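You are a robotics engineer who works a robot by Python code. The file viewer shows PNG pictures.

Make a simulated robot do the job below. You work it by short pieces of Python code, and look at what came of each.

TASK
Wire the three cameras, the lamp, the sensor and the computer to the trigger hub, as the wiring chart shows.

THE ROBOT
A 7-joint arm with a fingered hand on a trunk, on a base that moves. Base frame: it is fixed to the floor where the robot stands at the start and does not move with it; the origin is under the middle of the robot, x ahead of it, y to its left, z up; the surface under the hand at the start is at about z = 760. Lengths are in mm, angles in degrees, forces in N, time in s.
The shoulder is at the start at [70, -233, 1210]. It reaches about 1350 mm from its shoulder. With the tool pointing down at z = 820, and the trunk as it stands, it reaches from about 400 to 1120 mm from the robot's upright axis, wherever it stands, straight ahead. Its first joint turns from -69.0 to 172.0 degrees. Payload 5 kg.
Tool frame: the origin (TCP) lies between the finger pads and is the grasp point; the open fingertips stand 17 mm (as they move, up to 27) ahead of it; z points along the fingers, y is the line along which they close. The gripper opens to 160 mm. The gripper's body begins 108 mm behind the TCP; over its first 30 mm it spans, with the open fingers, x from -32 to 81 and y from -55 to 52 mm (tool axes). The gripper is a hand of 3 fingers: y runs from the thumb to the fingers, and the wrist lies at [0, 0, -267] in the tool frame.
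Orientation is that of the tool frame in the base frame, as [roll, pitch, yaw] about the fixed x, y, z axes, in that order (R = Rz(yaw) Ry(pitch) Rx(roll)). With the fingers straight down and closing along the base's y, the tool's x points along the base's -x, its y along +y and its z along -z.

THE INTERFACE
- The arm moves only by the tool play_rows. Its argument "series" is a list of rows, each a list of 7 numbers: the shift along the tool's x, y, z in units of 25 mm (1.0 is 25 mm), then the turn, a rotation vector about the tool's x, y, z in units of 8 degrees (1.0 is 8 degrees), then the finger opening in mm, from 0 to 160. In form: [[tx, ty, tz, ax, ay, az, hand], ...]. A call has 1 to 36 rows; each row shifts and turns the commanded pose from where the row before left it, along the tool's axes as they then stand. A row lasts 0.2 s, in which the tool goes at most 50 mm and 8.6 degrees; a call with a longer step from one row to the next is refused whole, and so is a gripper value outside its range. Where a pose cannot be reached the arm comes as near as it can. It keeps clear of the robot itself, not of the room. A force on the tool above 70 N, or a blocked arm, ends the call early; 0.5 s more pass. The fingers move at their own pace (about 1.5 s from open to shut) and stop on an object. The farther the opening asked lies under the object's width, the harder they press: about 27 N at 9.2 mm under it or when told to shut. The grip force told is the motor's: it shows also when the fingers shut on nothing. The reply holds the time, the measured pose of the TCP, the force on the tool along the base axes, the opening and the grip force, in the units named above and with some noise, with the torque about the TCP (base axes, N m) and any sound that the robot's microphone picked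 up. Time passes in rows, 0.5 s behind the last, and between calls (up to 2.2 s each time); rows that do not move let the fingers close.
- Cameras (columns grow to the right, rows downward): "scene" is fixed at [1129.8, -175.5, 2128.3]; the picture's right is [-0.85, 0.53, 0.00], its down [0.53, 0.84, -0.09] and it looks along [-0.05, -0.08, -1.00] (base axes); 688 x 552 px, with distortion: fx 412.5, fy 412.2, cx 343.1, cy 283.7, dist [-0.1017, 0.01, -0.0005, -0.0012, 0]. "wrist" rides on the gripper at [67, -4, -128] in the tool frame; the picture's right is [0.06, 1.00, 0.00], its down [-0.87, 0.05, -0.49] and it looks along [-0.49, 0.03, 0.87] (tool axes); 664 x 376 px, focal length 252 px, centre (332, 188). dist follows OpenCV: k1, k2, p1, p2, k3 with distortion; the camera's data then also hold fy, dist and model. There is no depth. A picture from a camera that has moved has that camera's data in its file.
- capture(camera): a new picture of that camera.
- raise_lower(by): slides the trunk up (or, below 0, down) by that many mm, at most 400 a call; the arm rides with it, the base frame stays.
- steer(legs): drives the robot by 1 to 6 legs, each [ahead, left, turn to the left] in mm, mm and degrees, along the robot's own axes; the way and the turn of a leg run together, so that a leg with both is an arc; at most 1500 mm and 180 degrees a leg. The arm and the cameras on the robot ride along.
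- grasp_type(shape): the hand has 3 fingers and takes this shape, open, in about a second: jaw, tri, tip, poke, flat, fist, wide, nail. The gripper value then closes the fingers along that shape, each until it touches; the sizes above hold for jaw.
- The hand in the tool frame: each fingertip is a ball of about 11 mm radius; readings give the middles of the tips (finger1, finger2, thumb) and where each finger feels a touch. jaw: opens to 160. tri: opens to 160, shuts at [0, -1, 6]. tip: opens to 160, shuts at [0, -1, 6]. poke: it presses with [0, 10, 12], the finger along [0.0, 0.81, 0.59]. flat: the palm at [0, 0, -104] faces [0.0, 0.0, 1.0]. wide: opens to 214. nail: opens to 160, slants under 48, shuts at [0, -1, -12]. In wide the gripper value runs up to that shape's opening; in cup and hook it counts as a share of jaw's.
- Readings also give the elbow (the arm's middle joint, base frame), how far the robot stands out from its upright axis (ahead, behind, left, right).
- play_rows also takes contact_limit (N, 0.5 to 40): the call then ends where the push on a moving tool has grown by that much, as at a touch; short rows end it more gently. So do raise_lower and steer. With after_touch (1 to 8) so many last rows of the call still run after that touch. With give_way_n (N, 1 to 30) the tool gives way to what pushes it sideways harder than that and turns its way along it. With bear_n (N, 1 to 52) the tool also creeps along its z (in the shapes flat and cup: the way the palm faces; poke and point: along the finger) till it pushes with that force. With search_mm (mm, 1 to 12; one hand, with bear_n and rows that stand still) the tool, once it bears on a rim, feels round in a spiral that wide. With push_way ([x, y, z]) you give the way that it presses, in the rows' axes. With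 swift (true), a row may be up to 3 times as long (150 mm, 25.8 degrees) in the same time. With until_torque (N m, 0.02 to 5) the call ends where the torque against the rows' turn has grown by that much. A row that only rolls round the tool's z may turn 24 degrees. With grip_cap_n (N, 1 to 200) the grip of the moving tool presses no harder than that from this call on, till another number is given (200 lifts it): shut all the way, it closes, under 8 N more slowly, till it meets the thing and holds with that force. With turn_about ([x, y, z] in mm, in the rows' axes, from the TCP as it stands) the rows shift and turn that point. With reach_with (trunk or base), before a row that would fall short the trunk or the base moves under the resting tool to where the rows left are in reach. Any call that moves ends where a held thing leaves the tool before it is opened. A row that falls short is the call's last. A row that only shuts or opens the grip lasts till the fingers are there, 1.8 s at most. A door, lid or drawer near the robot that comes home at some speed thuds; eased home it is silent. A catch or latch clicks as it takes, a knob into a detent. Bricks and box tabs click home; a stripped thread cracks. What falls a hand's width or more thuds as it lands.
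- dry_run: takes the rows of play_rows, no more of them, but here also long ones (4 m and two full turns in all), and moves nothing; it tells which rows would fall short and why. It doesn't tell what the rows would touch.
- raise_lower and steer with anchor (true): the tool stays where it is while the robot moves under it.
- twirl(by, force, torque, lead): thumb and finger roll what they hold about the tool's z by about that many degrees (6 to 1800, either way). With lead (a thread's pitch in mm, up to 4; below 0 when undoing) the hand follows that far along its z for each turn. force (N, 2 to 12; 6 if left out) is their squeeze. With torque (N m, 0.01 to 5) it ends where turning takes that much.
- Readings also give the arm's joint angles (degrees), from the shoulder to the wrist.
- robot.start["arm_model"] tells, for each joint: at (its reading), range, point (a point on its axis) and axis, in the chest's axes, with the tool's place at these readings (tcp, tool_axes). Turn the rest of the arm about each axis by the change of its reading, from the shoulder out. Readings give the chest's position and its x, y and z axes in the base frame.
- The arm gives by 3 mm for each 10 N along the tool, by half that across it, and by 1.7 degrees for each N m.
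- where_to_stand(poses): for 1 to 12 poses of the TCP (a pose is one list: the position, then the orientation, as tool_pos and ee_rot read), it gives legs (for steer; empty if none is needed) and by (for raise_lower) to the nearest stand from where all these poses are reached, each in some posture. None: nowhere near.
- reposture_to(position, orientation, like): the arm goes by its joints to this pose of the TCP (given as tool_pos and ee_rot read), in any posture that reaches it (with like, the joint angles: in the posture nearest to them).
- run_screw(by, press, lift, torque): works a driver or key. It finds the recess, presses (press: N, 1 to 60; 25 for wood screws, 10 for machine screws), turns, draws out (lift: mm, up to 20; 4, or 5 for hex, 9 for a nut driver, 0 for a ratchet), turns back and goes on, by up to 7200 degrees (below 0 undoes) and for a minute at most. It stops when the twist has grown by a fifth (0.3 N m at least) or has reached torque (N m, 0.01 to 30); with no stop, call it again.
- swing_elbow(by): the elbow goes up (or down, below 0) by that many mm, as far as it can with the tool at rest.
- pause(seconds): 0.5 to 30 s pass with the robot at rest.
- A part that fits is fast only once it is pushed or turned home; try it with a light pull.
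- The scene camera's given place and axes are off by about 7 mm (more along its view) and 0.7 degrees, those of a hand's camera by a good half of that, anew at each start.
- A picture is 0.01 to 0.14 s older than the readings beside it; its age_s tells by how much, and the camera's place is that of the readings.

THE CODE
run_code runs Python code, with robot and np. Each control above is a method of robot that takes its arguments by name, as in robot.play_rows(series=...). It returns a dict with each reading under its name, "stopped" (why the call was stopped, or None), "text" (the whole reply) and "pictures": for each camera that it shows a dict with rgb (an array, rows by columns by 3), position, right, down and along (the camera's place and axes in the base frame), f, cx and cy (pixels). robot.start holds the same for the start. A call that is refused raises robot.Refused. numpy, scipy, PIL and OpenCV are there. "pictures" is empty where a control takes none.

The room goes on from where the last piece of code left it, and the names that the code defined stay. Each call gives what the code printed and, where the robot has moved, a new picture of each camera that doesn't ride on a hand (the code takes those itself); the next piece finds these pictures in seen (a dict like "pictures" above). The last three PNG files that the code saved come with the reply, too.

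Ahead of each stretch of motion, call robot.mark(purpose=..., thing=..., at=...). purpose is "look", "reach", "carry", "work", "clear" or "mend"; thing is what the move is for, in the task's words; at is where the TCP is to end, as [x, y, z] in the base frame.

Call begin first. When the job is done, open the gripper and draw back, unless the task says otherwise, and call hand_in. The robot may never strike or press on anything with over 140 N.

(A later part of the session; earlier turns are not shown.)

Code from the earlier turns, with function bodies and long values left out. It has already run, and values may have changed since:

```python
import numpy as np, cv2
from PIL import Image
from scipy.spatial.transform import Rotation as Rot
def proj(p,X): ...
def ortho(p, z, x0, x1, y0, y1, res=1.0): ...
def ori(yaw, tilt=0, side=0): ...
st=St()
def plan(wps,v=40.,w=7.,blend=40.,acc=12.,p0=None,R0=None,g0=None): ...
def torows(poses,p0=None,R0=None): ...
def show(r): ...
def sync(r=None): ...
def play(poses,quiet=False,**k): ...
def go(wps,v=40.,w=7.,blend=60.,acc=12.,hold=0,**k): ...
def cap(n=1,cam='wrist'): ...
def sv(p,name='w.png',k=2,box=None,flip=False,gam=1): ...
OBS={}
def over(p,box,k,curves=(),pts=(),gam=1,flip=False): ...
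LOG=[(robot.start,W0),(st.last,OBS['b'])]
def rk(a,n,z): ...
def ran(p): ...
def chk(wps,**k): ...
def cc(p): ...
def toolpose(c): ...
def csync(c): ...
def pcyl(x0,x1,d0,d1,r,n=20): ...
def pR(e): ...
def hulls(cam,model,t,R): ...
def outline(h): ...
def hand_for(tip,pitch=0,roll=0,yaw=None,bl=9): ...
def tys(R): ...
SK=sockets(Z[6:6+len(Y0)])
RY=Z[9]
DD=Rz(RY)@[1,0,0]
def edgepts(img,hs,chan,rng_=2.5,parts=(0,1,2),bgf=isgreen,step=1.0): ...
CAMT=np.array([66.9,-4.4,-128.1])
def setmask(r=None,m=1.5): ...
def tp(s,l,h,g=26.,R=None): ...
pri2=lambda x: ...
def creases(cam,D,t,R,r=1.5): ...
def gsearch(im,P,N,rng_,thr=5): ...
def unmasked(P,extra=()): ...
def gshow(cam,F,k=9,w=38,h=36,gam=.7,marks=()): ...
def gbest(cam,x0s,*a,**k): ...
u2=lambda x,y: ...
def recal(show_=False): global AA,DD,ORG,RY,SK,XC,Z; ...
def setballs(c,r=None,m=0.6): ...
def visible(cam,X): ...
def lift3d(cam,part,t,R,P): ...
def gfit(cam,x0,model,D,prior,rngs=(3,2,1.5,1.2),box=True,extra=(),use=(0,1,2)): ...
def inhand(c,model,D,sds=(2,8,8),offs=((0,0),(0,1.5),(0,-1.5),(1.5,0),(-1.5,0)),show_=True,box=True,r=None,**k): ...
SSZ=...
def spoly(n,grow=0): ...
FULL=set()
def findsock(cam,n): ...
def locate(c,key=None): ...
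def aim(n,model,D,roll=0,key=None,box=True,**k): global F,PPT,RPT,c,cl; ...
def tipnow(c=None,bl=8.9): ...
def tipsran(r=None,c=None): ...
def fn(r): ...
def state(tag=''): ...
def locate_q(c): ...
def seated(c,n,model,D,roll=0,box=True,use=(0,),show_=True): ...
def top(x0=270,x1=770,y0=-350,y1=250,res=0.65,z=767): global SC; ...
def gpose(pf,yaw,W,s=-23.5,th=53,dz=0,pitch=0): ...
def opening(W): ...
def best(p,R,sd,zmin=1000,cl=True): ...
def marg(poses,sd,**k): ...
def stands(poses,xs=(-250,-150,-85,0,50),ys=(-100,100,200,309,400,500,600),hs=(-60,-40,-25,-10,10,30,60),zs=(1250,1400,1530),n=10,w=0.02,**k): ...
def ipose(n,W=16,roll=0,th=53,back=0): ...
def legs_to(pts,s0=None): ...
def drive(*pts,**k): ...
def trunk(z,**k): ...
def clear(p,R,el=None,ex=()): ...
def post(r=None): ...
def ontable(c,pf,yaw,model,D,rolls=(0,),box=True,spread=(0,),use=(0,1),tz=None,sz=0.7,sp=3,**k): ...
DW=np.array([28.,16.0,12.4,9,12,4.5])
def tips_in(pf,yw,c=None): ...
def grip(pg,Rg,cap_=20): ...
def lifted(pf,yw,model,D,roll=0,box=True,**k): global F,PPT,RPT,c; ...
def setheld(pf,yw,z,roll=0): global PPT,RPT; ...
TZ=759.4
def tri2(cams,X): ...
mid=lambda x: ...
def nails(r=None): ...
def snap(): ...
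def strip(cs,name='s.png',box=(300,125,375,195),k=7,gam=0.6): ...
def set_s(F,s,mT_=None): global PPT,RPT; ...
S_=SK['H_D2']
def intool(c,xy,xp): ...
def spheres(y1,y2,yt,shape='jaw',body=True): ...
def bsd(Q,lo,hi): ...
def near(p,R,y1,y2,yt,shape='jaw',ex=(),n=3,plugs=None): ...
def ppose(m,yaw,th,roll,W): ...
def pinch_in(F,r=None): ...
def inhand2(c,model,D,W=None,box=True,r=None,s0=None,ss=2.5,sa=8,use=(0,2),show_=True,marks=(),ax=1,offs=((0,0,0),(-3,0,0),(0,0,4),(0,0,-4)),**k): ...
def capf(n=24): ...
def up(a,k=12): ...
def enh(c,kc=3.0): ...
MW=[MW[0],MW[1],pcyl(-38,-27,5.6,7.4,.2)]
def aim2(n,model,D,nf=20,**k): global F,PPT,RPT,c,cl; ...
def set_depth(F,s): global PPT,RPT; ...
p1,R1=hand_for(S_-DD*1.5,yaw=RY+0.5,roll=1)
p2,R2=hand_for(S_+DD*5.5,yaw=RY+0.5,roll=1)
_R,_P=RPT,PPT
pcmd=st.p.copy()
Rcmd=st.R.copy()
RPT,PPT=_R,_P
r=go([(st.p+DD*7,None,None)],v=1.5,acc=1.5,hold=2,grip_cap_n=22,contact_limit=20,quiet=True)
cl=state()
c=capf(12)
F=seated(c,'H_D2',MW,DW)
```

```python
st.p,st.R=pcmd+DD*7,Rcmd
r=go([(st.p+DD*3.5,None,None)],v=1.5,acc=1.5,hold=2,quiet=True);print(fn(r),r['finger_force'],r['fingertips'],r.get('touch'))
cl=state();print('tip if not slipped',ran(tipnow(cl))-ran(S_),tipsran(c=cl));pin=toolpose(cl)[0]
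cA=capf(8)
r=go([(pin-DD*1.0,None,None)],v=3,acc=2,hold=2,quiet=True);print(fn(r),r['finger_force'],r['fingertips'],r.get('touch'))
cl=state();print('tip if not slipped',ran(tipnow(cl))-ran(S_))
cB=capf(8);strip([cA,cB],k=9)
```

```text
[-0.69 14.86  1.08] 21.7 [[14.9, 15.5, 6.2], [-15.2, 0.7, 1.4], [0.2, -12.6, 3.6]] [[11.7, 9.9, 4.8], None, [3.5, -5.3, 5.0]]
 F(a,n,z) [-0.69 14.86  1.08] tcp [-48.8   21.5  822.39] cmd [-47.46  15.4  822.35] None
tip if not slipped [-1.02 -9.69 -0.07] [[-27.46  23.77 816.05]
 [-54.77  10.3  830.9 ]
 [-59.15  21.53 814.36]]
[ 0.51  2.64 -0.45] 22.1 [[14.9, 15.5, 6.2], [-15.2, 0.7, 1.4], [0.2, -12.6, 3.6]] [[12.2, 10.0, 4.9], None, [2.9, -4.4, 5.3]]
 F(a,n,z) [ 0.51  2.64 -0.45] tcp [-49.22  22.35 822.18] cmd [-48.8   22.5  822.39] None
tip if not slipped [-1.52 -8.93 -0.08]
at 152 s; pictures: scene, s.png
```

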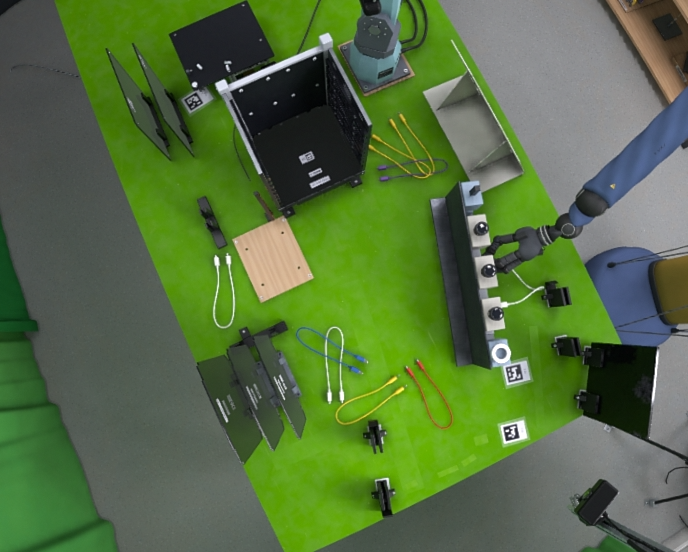

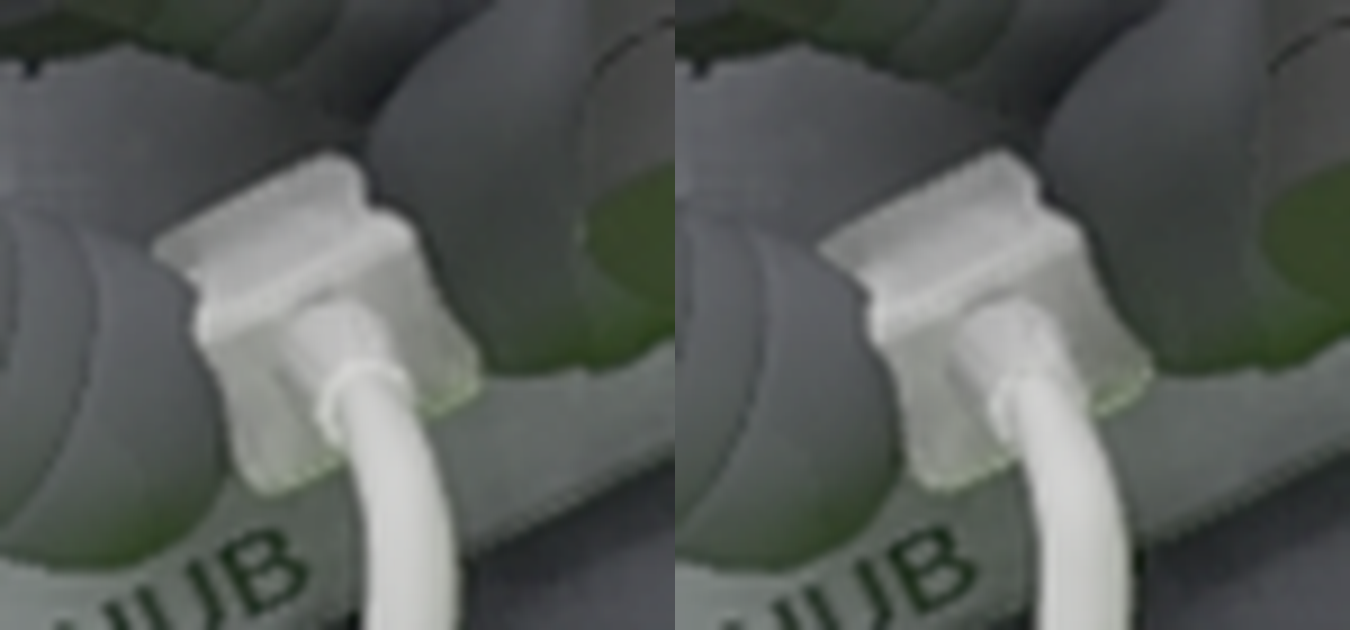

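```python
r=go([(st.p-DD*3.0,None,None)],v=2,acc=2,hold=2,quiet=True);print(fn(r),r['finger_force'],r['fingertips'],r.get('touch'))
cl=state();print('tip if not slipped',ran(tipnow(cl))-ran(S_))
cC=capf(8);strip([cB,cC],k=9)
```

```text
[ 1.37 -4.69 -1.4 ] 21.7 [[15.5, 17.1, 6.6], [-15.5, -0.1, 2.1], [0.2, -12.6, 3.6]] [[12.6, 10.4, 4.2], None, [2.4, -4.0, 5.0]]
 F(a,n,z) [ 1.37 -4.69 -1.4 ] tcp [-49.14  23.57 822.11] cmd [-48.8   25.5  822.39] None
tip if not slipped [-1.5  -7.74 -0.08]
at 152 s; pictures: scene, s.png
```

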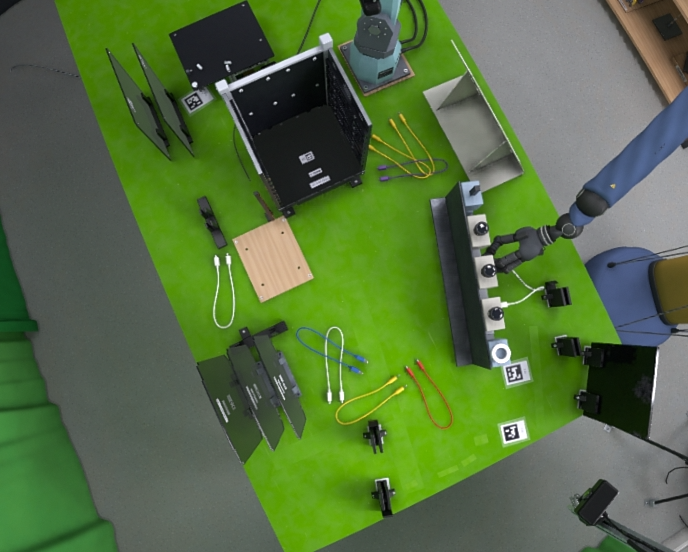

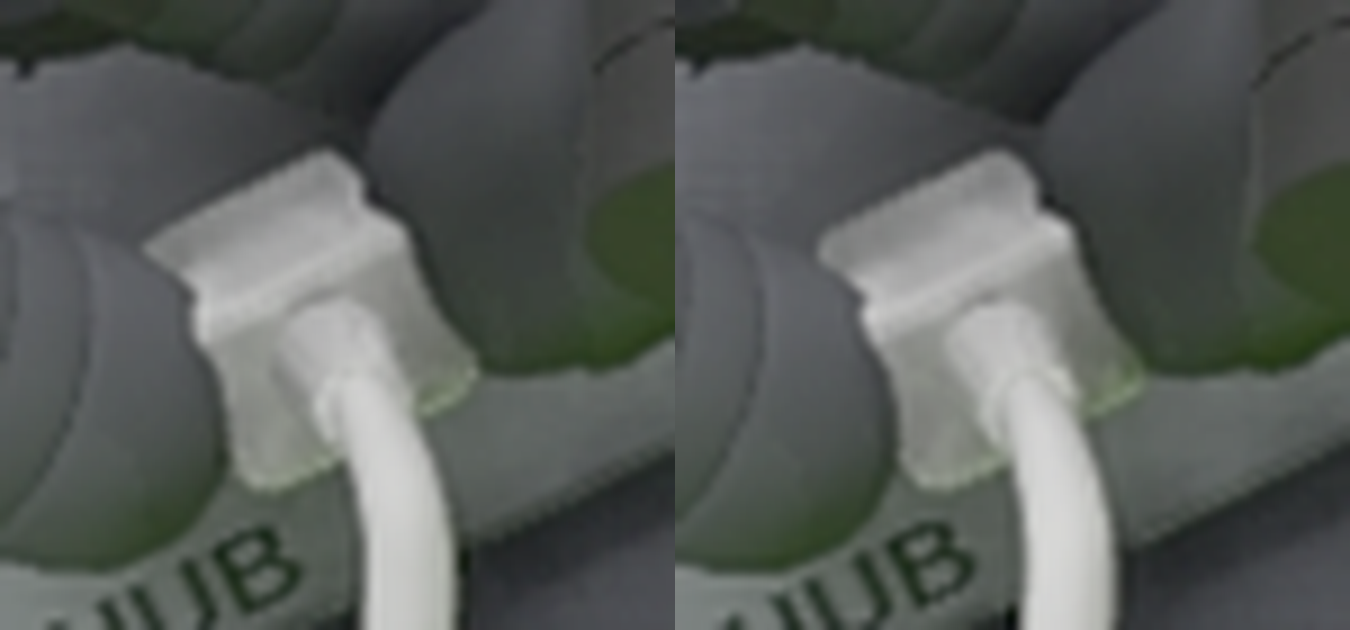

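```python
FULL.add('H_D2')
SC=cap(24,'scene');Image.fromarray(ortho(SC,765,470,860,-760,-360,0.36)).save('o.png')
Image.fromarray(ortho(SC,765,250,1650,-1000,600,1.2)).save('o2.png')
```

```text
at 152 s; pictures: o.png, o2.png
```

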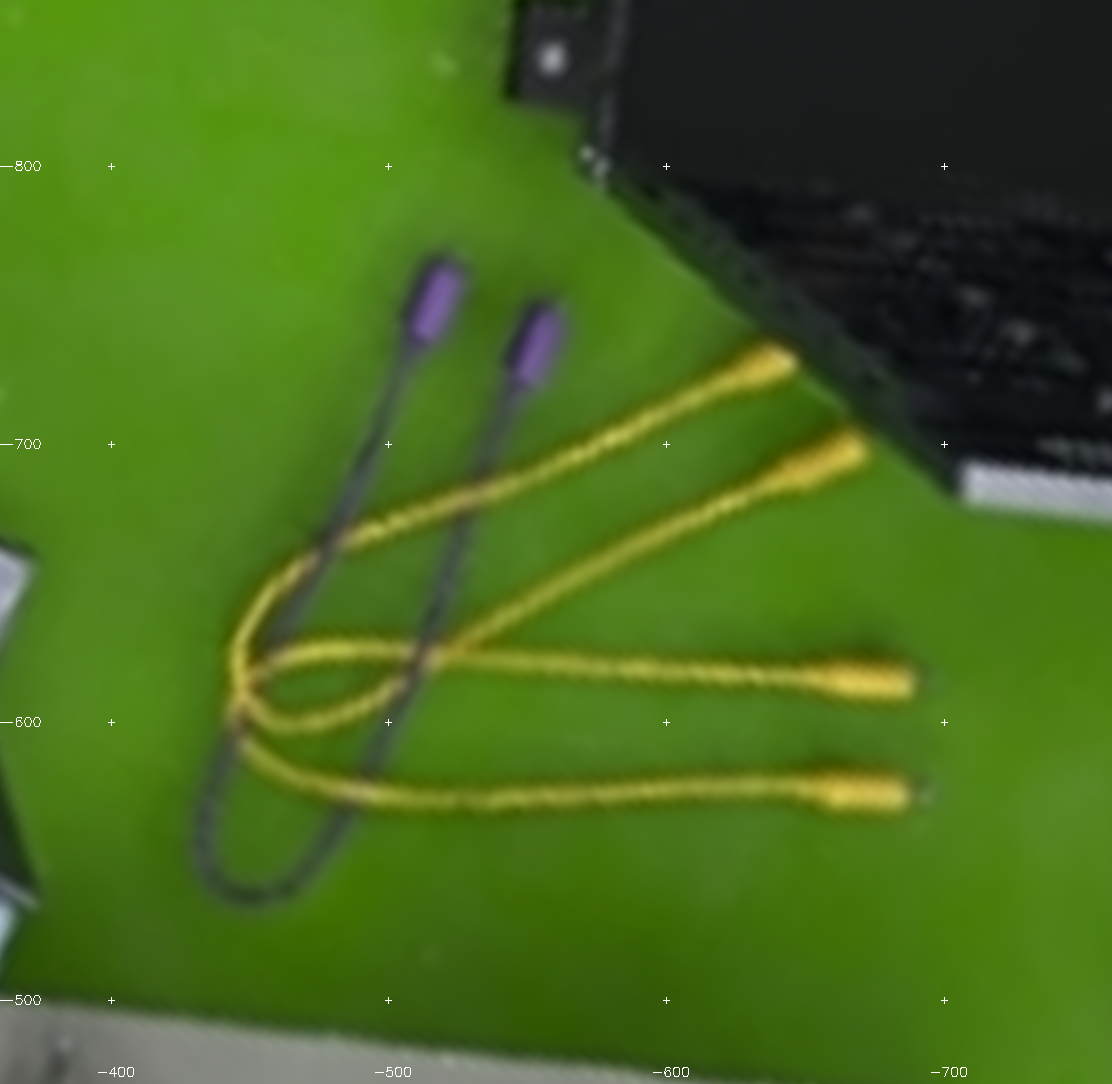

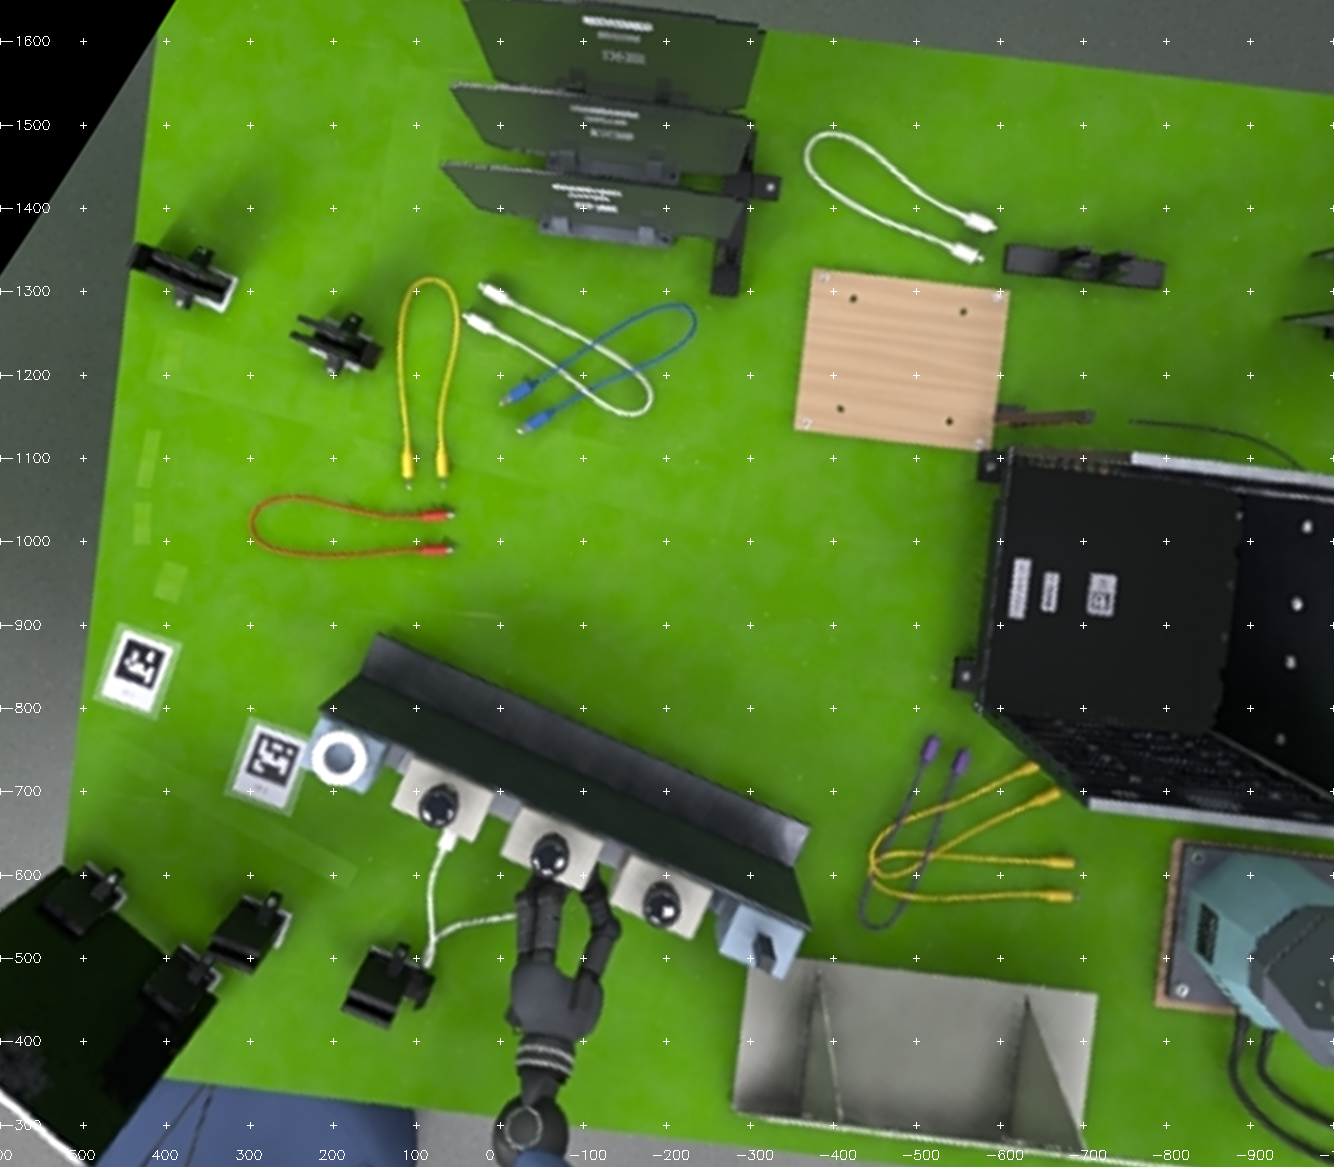

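```python
def npose(pc,yaw,h=4.,tilt=0,side=0):
    """nail pose over the plug's middle pc; TCP is 12 ahead of the tips' middles"""
    R=ori(yaw,tilt,side);return np.r_[pc[:2],TZ+11.4+h]-R@[0,0,-12],R
picks=[npose((575,-670),-90),npose((693,-657),-65),npose((735,-552),-20)]
for p_,R_ in picks:print(near(p_,R_,20,20,-22,'nail',ex=('table',)),clear(p_,R_))
front=[npose(rk(-120,30,0),RY,16,6),ipose('H_T3'),ipose('H_T1'),ipose('C_TRIG'),ppose(rk(-120,35,773),RY,53,-4,11)[:2]]
print('picks only');res=stands(picks,xs=(-250,-150,-80,-20),ys=(-300,-200,-100,0,100,200,300),hs=(-60,-40,-20,0,20),zs=(1400,1530),n=8)
print('all');res=stands(picks+front,xs=(-250,-150,-80,-20),ys=(-300,-200,-100,0,100,200,300),hs=(-60,-40,-20,0,20),zs=(1300,1400,1530),n=12,w=0.005)
```

```text
[(23.5, 'chartbase', 'th2.0'), (89.4, 'teal', 'wrist'), (107.2, 'chart', 'wrist')] (70, 'chartbase')
[(31.8, 'cube', 'f22.0'), (114.2, 'teal', 'palm'), (148.7, 'chartbase', 'th2.0')] (62, 'cube')
[(32.5, 'cube', 'wrist'), (151.8, 'plate', 'f11.75'), (170.4, 'chartbase', 'cam')] (32, 'cube')
picks only
15.8 (-20, 200, 0, 1530) [36.0, 35.0, 30.0]
15.6 (-20, 100, -20, 1530) [30.0, 35.0, 30.0]
15.1 (-20, 200, -20, 1400) [24.0, 24.0, 24.0]
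14.7 (-80, 200, 20, 1530) [48.0, 35.0, 37.0]
14.7 (-150, 100, 0, 1530) [32.0, 26.0, 34.0]
14.7 (-80, 100, -20, 1530) [30.0, 24.0, 30.0]
14.6 (-20, 300, 20, 1400) [48.0, 33.0, 30.0]
14.4 (-80, 100, 0, 1530) [36.0, 36.0, 30.0]
all
22.7 (-20, 100, -20, 1530) [30.0, 35.0, 30.0, 27.0, 30.0, 29.0, 27.0, 30.0]
22.4 (-150, 100, 0, 1530) [32.0, 26.0, 34.0, 30.0, 36.0, 36.0, 32.0, 42.0]
22.4 (-80, 100, 0, 1530) [36.0, 36.0, 30.0, 30.0, 28.0, 27.0, 26.0, 30.0]
22.0 (-150, 100, 20, 1530) [42.0, 35.0, 36.0, 35.0, 30.0, 29.0, 26.0, 36.0]
21.5 (-250, 0, 20, 1530) [36.0, 32.0, 35.0, 30.0, 35.0, 36.0, 29.0, 39.0]
21.4 (-80, 100, -20, 1530) [30.0, 24.0, 30.0, 28.0, 35.0, 29.0, 33.0, 36.0]
21.2 (-150, 0, 0, 1530) [32.0, 36.0, 36.0, 30.0, 30.0, 32.0, 24.0, 34.0]
20.9 (-80, 100, -20, 1400) [24.0, 24.0, 24.0, 24.0, 25.0, 24.0, 23.0, 33.0]
20.7 (-80, 200, 0, 1530) [36.0, 23.0, 35.0, 30.0, 35.0, 33.0, 27.0, 40.0]
19.8 (-150, 100, 0, 1400) [24.0, 24.0, 24.0, 24.0, 25.0, 24.0, 23.0, 33.0]
19.6 (-20, 200, 0, 1530) [36.0, 35.0, 30.0, 30.0, 28.0, 26.0, 22.0, 36.0]
18.6 (-250, -100, 20, 1530) [36.0, 36.0, 36.0, 30.0, 32.0, 36.0, 23.0, 33.0]
at 152 s; pictures: none, as the robot has not moved
```

```python
extra=[ipose('OUT',12,-90),ipose('H_SENS'),ipose('A_TRIG'),ppose(rk(-120,70,773),-90,53,-4,11)[:2],ppose(rk(-120,70,773),20,53,-4,11)[:2]]
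for sd_ in[(-80,100,0,1530),(-150,100,0,1530),(-150,100,20,1530),(-80,200,0,1530)]:
    print(sd_)
    for p_,R_ in picks+front+extra:
        q=best(p_,R_,sd_);print('   ',None if q is None else np.round(q).astype(int))
print(st.last['joint angles'])
```

```text
(-80, 100, 0, 1530)
    [  65   62 -110   61  -48    8   95   36  253 -605 1398]
    [  33   29   24   39  -48  -78  -14   36  277 -418 1147]
    [  68   44 -109   44  -54   12   27   30  381 -490 1358]
    [  70   41 -113   96  -54  -24   76   30  403 -471 1370]
    [  54   27 -100   97  -54  -87  101   28  401 -354 1225]
    [  52   20  -95   90  -54  -88   97   27  412 -290 1201]
    [  57   47 -102  118  -30  -89   77   26  324 -516 1303]
    [  -5   23  -39  103   54  -47  -48   30  -29 -324 1004]
    [  -8  -22    3   95   54   19 -162    1  -46   74 1007]
    [  -1   26  -43  107   60  -53  -53   24    4 -353 1016]
    [  50   25  -92  101    0  -95   40   20  392 -330 1197]
    None
    [  39   57 -105  107   30  -31   -2   37  193 -580 1268]
(-150, 100, 0, 1530)
    [  68   53 -115   49  -48   16   95   32  249 -557 1383]
    [  43   25   25   28    0  -77  -59   26  283 -378 1186]
    [  40   18   21   36    0  -80  -97   34  287 -320 1154]
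    [  72   37 -112   87  -54  -18   72   30  357 -440 1373]
    [  61   25 -106   91  -48  -79   98   36  371 -329 1267]
    [  59   18 -101   83  -48  -79   94   36  379 -266 1243]
    [  59   43  -98  110  -48  -83   91   32  288 -487 1308]
    [  45   41 -105   98   42  -73   16   42  225 -469 1207]
    [   0  -22    6   88   54   19 -162    1  -46   72 1007]
    [  45   43 -102  102   42  -76   10   39  220 -485 1220]
    [  51   19  -80   90  -54  -89   82   26  344 -280 1199]
    None
    [ -11   19   -4  101  -24  -30  -44   42 -148 -315 1005]
(-150, 100, 20, 1530)
    [  42   77  -92   58  -42   15   97   42  275 -563 1414]
    [  21   39   48   37  -36  -79  -28   35  286 -385 1153]
    [  60   61 -107   42  -48   20   31   36  394 -450 1372]
    [  68   61 -112   97  -48  -21   76   35  412 -443 1407]
    [  48   46  -90   99  -54  -85  105   30  412 -338 1253]
    [  46   39  -83   93  -54  -86   99   29  418 -282 1219]
    [  41   63  -81  118  -54  -86  101   26  339 -482 1324]
    [ -16   19  -12  104   48  -46  -47   36  -52 -295 1008]
    None
    [  46   59 -112  108   48  -80   24   35  355 -455 1305]
    [  40   43  -75  103    0  -94   40   21  386 -326 1207]
    None
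    [  19   69  -87  106   36  -30    4   38  241 -546 1314]
(-80, 200, 0, 1530)
    [  63   58 -111   43  -48   19   85   36  273 -486 1374]
    [  42   30   30   25    0  -75  -67   23  326 -331 1201]
    [  36   25   26   38  -18  -80  -87   35  312 -282 1149]
    [  65   50 -105   95  -54  -23   64   30  336 -435 1363]
    [  48   38 -107  101   48  -80    8   35  324 -349 1215]
    [  60   28 -106   96  -48  -82   99   33  424 -262 1265]
    [  -3   33  -34  117   54  -61  -52   27   -8 -322 1052]
    [  -7   32  -34  104   42  -48  -35   40  -44 -309 1045]
    [  -6  -21   16   98   42   15 -164    2  -32  164 1003]
    [   2   42  -48  108   48  -56  -29   36   25 -384 1097]
    [  51   34  -92  105    0  -90   40   25  363 -314 1226]
    None
    [ -19   18   11  103  -36  -24  -45   41 -146 -211 1016]
[69.6, 40.1, -117.7, 76.2, -0.2, -25.9, 51.0]
at 152 s; pictures: none, as the robot has not moved
```

```python
csync(locate_q(cap(2)))
p0=st.p.copy()
robot.mark(purpose='clear',thing='white plug in HUB DATA 2',at=[470.,-230.,1130.])
ps=[(p0-DD*1.0,st.R,22.),(p0-DD*2.0,st.R,24.)]
st.g=24.
Rup=ori(-70,15)
wps=[(p0-DD*25+[0,0,30],st.R,30.),(p0-DD*70+[0,0,150],Rot.from_matrix([st.R,st.R,Rup]).mean().as_matrix(),60.),(np.array([470,-230,1130.]),Rup,100.)]
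ps+=plan(wps,p0=ps[-1][0],g0=24.,blend=60)
print(min(clear(p_,R_) for p_,R_,g_ in ps),len(ps),robot.dry_run(series=torows(ps))['text'][:200])
r=play(ps[:5],quiet=True);c=capf(8);LOG.append((st.last,c));F=seated(c,'H_D2',MW,DW,use=(0,2))
r=play(ps[5:]);post()
```

```text
(78, 'rack') 15 every row is in reach
fingertips at the last pose, as now bent (base frame): [[480.0, -209.0, 1121.0], [474.0, -241.0, 1133.0], [458.0, -232.0, 1127.0]]
H_D2 sc 67 offset a,n,z [-0.26  1.17 -1.63] [ 1.85 -1.42  2.91] sd [1.12 0.48 0.74]
t 156.6 pos [467.7, -228.5, 1131.6] rot [-179.8, 14.8, 109.8] F [-0.1, -0.4, -0.2] M [0.0, -0.02, 0.01] w 98.0 gf 0.0 stop None
q [99.6, 47.7, -111.5, 85.1, -75.6, -7.5, 87.3] elbow [26.7, -218.2, 1582.4] clear (201, 'chart')
at 157 s; pictures: scene, f.png
```

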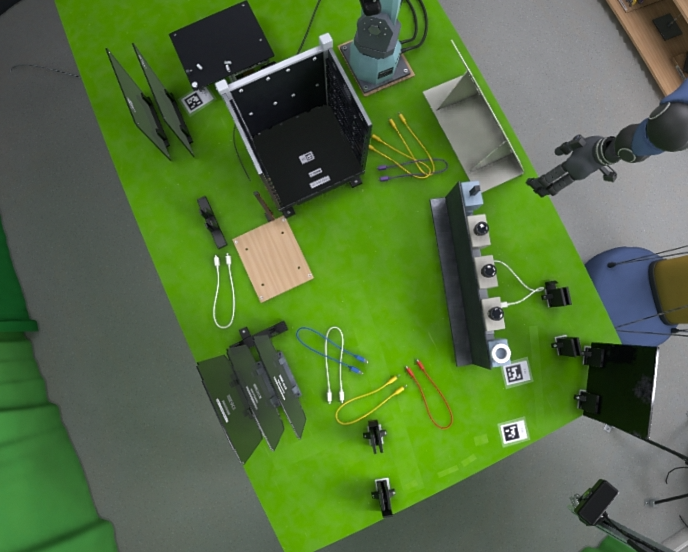

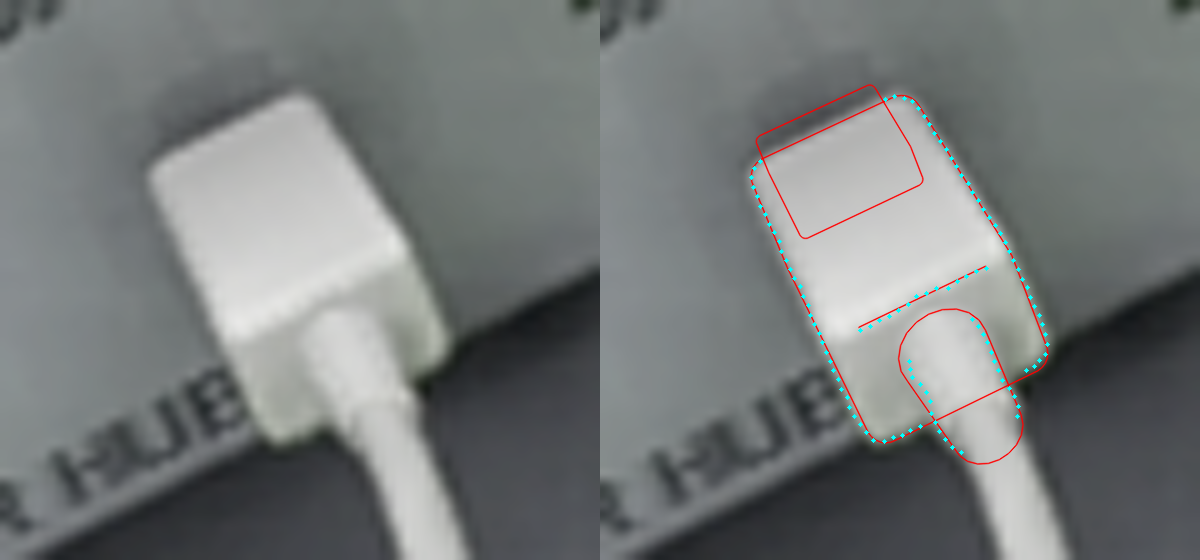

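```python
c=capf(16);LOG.append((st.last,c));sv(c,'w.png',2,flip=True)
vg=cc(c);print(proj(vg,[SK['H_D2'],SK['A_DATA']]))
cq=LOG[-2][1];print(LOG[-2][0]['time_s'],LOG[-2][0]['tool_pos'],toolpose(cq)[0],cq.get('age_s'));cl=locate(cq);sv(cq,'w2.png',2,flip=True)
```

```text
[[ 497.96   -4.82]
 [ 741.27 -139.75]]
154.0 [589.3, -82.2, 882.0] [588.95 -84.26 882.94] 0.05
sockets ['A_TRIG', 'C_TRIG', 'C_DATA', 'H_T1', 'H_T2', 'H_T3', 'H_D1'] shift [-0.13 -0.1  -1.32 -0.01 -0.05 -0.  ] res 0.07269043304023626
at 157 s; pictures: w.png, w2.png
```

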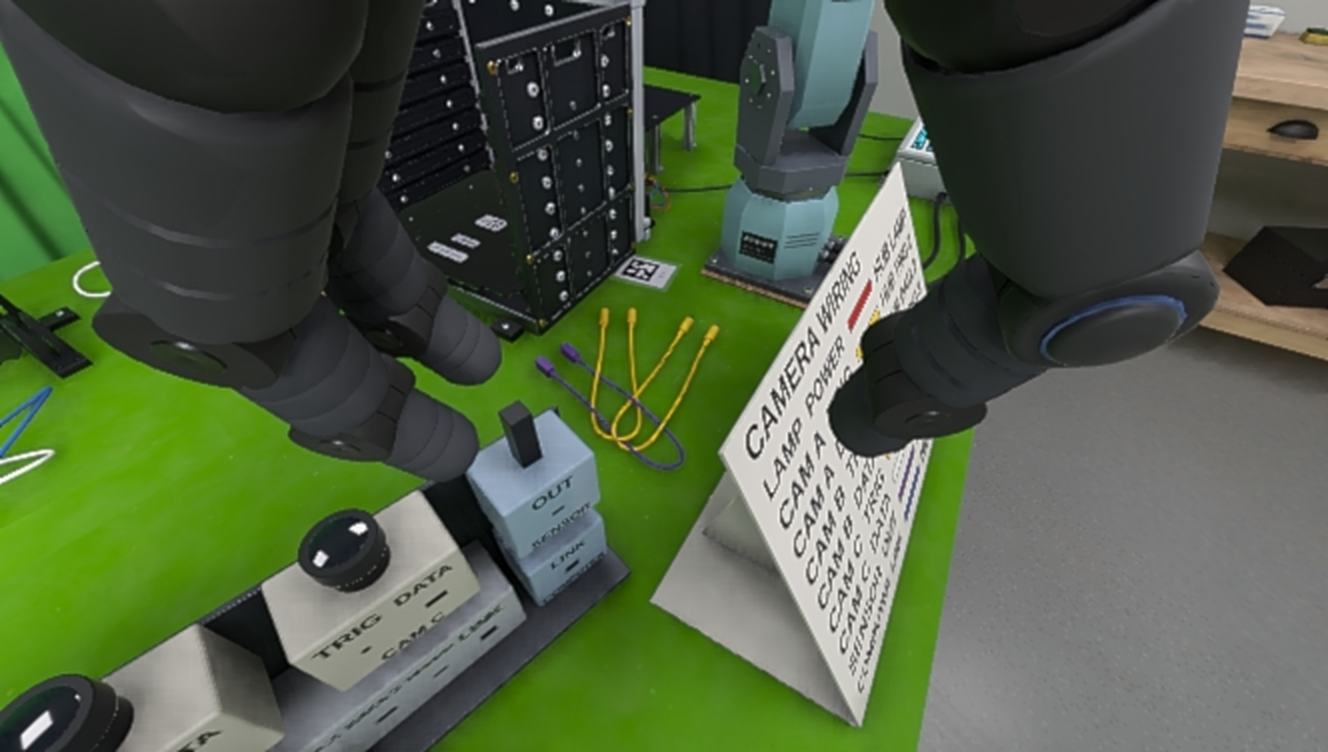

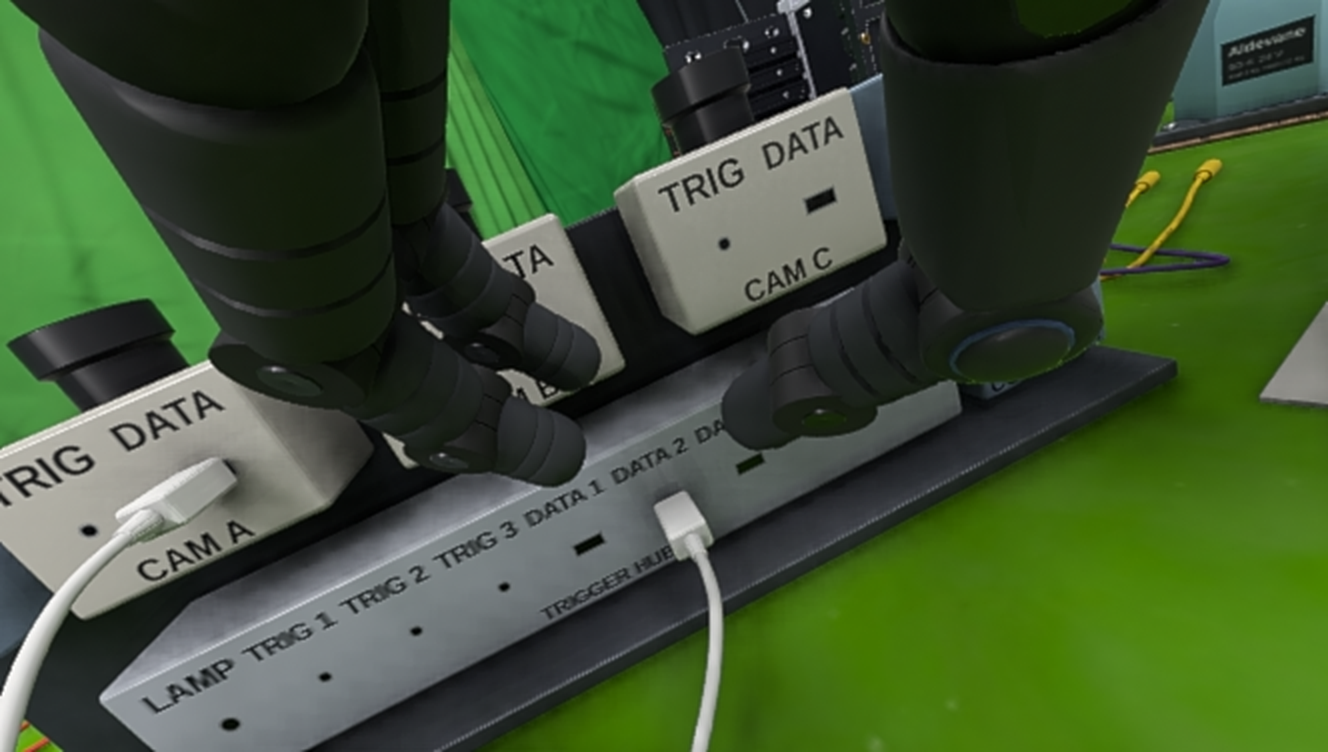

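```python
ims=[]
for i,(r_,c_) in enumerate(LOG):
    if r_['time_s']>118 and i>=len(LOG)-9:
        cl_=locate_q(c_);vg=cc(cl_);u=proj(vg,SK['A_DATA'])[0]
        if 10<u[0]<655 and 20<u[1]<356:
            bx=(int(min(u[0]-14,664-56)),int(u[1]-24));bx=bx+(bx[0]+56,bx[1]+40)
            hs=hulls(vg,MW,SK['A_DATA'],pR([RY,0,0]))
            ims.append(np.vstack([over(vg,bx,8,gam=0.8)[::-1,::-1],over(vg,bx,8,[outline(hs[0]),proj(vg,spoly('A_DATA'))],gam=0.8)[::-1,::-1]]));print(i,r_['time_s'],ran(vg['position']))
Image.fromarray(np.hstack(ims[-4:])).save('z.png')
```

```text
36 135.0 [-26.47 166.45 860.5 ]
40 144.0 [-54.67 184.11 861.15]
41 145.3 [-44.01 171.04 865.43]
42 147.5 [-43.94 164.09 867.56]
43 154.0 [-39.61 196.32 934.87]
at 157 s; pictures: z.png
```

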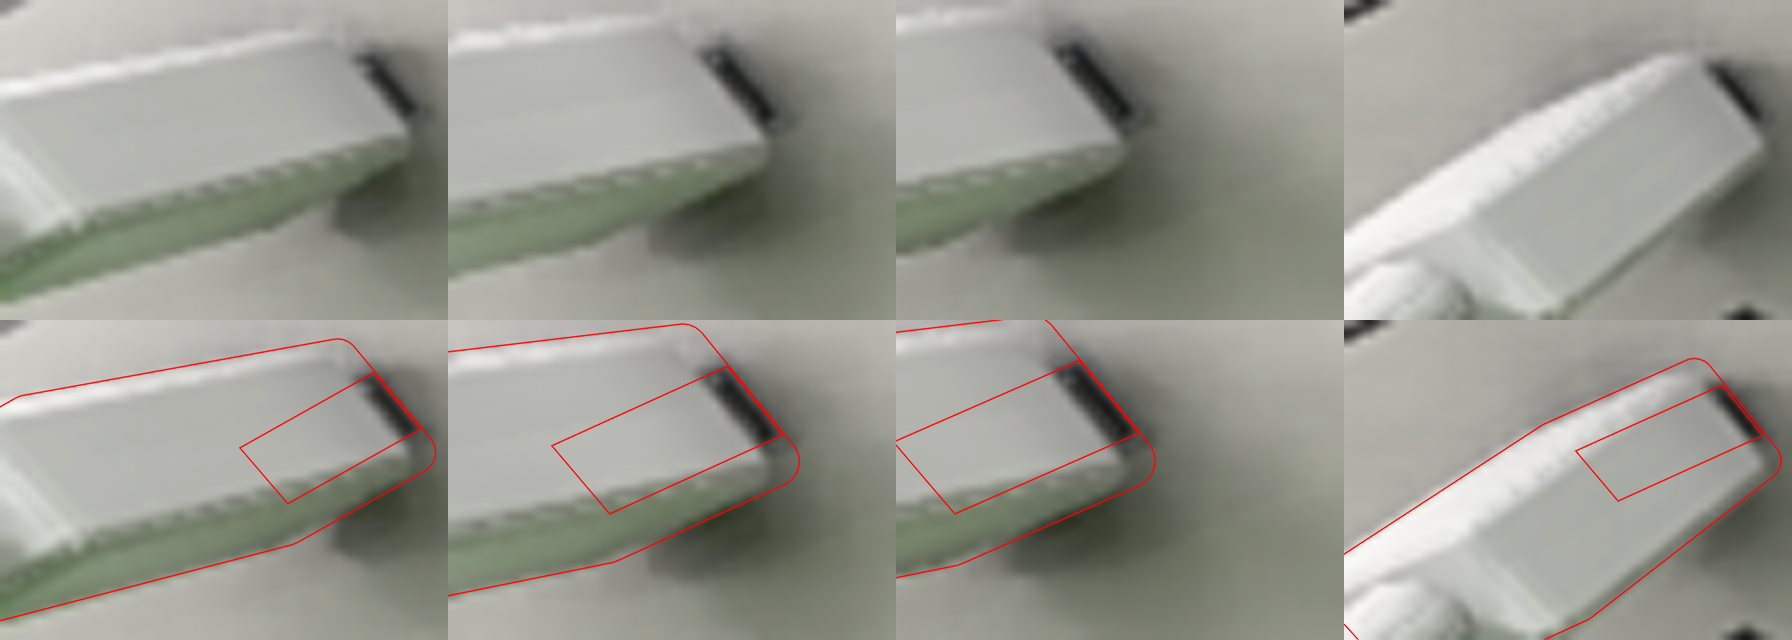

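```python
ims=[];_l=st.last
for i in (21,22,23,24,43,40):
    r_,c_=LOG[i];st.last=r_;FULL.discard('H_D2') if i<36 else FULL.add('H_D2')
    cl_=locate_q(c_);vg=cc(cl_);u=proj(vg,SK['A_DATA']-DD*14)[0]
    bx=(int(np.clip(u[0]-35,0,664-70)),int(u[1]-25));bx=bx+(bx[0]+70,bx[1]+50)
    hs=hulls(vg,MW,SK['A_DATA'],pR([RY,0,0]))
    ims.append(np.hstack([over(vg,bx,6,gam=0.8)[::-1,::-1],over(vg,bx,6,[outline(hs[0]),outline(hs[2]),proj(vg,spoly('A_DATA'))],gam=0.8)[::-1,::-1]]));print(i,r_['time_s'],ran(vg['position']),fn(r_),ran(toolpose(cl_)[0]))
st.last=_l;FULL.add('H_D2')
Image.fromarray(np.vstack([np.hstack(ims[0:2]),np.hstack(ims[2:4]),np.hstack(ims[4:6])])).save('z.png')
```

```text
21 87.0 [ 57.27 159.03 920.31] [-2.78 11.44  0.98] [ 90.41  20.22 898.45]
22 88.2 [ 57.59 157.27 920.66] [-2.97 18.82  3.03] [ 90.61  18.46 898.61]
23 91.7 [ 59.45 159.31 921.97] [-0.93 -2.43 -1.46] [ 91.59  20.31 899.83]
24 96.9 [ -0.47 203.97 922.  ] [-0.44  0.46 -0.57] [ 31.66  65.03 899.49]
43 154.0 [-39.61 196.32 934.87] [ 0.83 -0.39  0.5 ] [-49.56  61.88 883.2 ]
40 144.0 [-54.67 184.11 861.15] [-0.54 -0.02  0.5 ] [-47.44  45.44 821.64]
at 157 s; pictures: z.png
```

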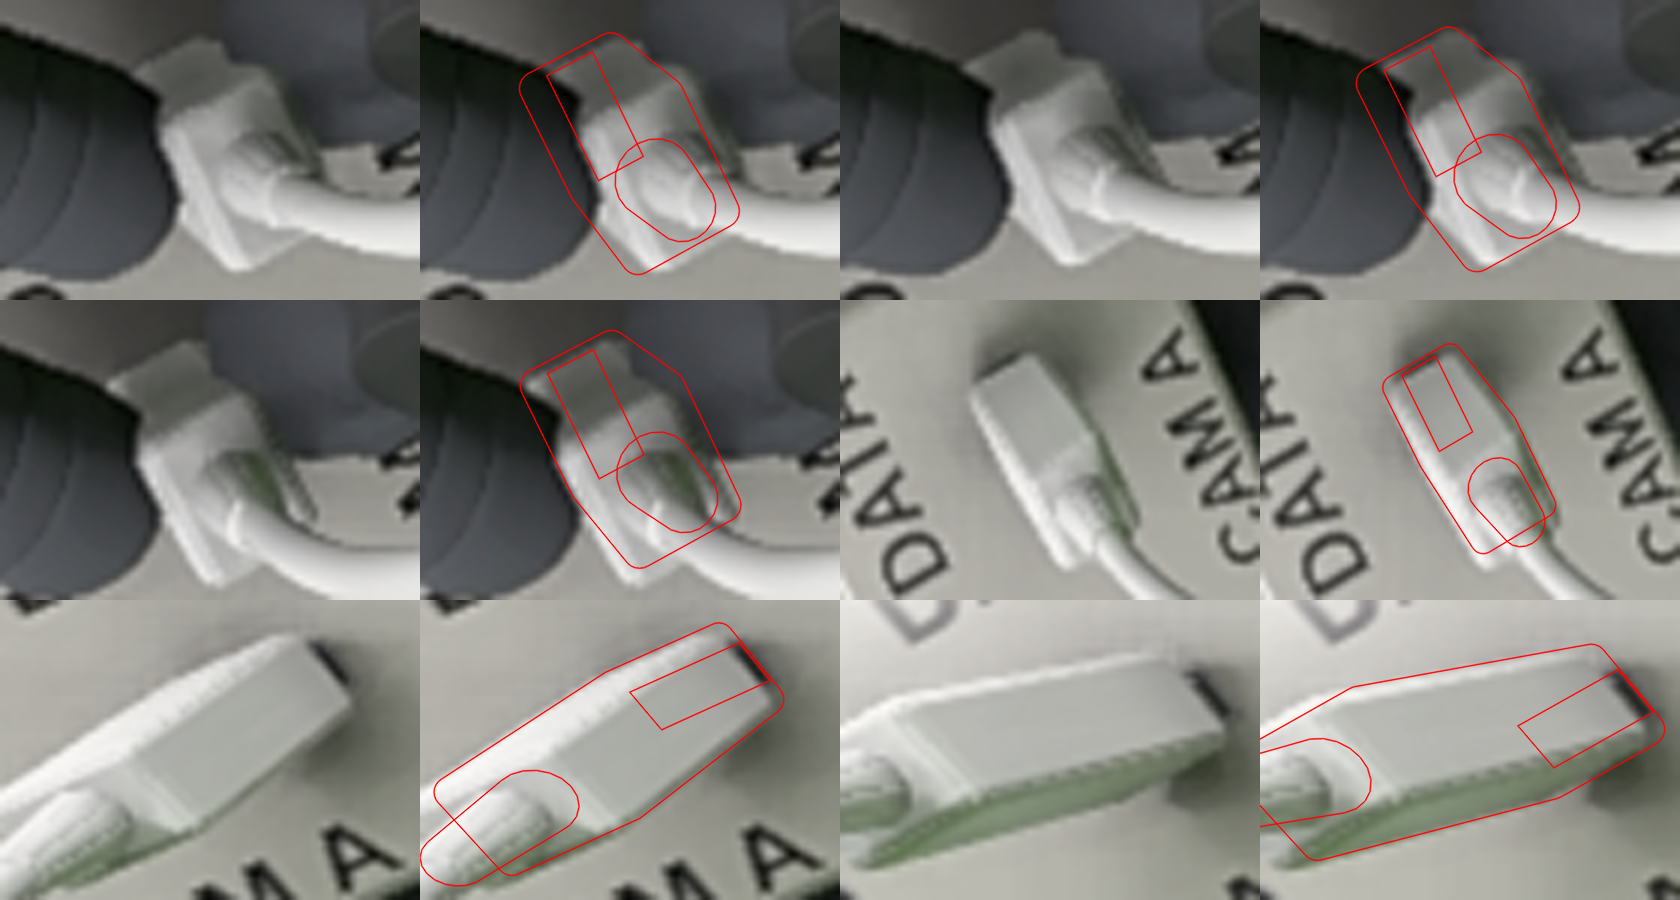

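```python
robot.mark(purpose='reach',thing='next lead, right of the rack',at=[700.,-400.,1130.])
r=drive((-150,100,0));post()
r=robot.grasp_type(shape='nail');st.last=r;sync();st.g=r['width'];show(r);print(r['fingertips'])
c=capf(12);LOG.append((st.last,c));sv(c,'w.png',2,flip=True)
```

```text
t 160.3 pos [736.8, -381.0, 1131.5] rot [-179.7, 14.8, 129.9] F [0.7, -0.5, -0.2] M [-0.01, 0.02, -0.02] w 98.1 gf 0.0 stop None
[-151.2, 103.3, -0.1]
q [99.6, 47.6, -111.5, 85.3, -75.8, -7.6, 87.5] elbow [319.6, -522.5, 1584.2] clear (233, 'cube')
t 161.2 pos [736.7, -380.9, 1130.9] rot [-179.8, 14.8, 129.8] F [-0.1, 0.1, -0.2] M [-0.01, 0.01, -0.02] w 158.2 gf 0.0 stop None
[[15.7, 90.5, 6.7], [-15.2, 90.3, 6.0], [-0.5, -91.1, 4.9]]
at 161 s; pictures: scene, w.png
```

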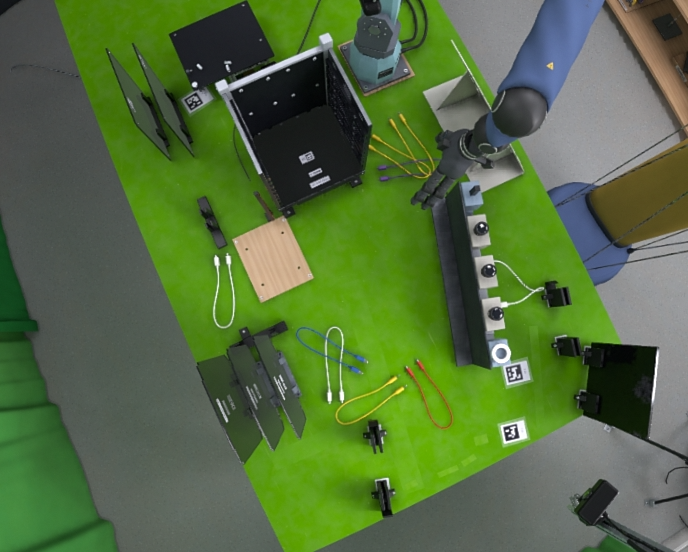

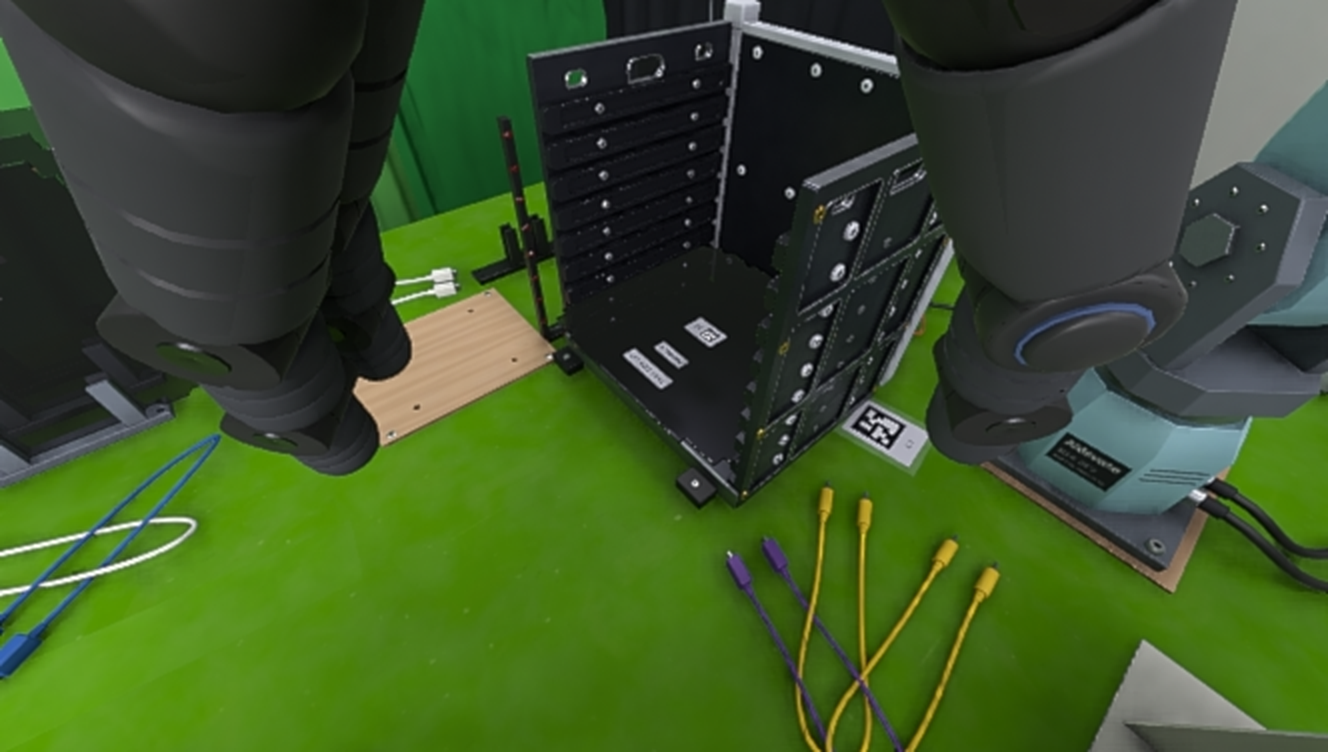

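```python
wps=[(np.array([610,-470,935.]),ori(-62,0),120.)]
r=chk(wps)
robot.mark(purpose='reach',thing='topmost lead of the purple and yellow group',at=[610.,-470.,935.])
r=go(wps,hold=1);post()
c=capf(16);LOG.append((st.last,c));sv(c,'w.png',2.5,flip=True);OBS['grp']=c
vg=cc(c);Image.fromarray(ortho(vg,763,500,800,-720,-400,0.25)).save('o.png')
```

```text
9 clear (114, 'chart') | every row is in reach
t 163.7 pos [609.5, -470.4, 935.6] rot [-179.9, 0.1, 118.0] F [-0.3, -0.2, -0.4] M [0.02, -0.01, 0.03] w 117.8 gf 0.2 stop None
q [85.2, 58.1, -112.0, 82.7, -63.8, 0.2, 87.2] elbow [246.4, -590.0, 1490.6] clear (114, 'chart')
at 164 s; pictures: scene, w.png, o.png
```

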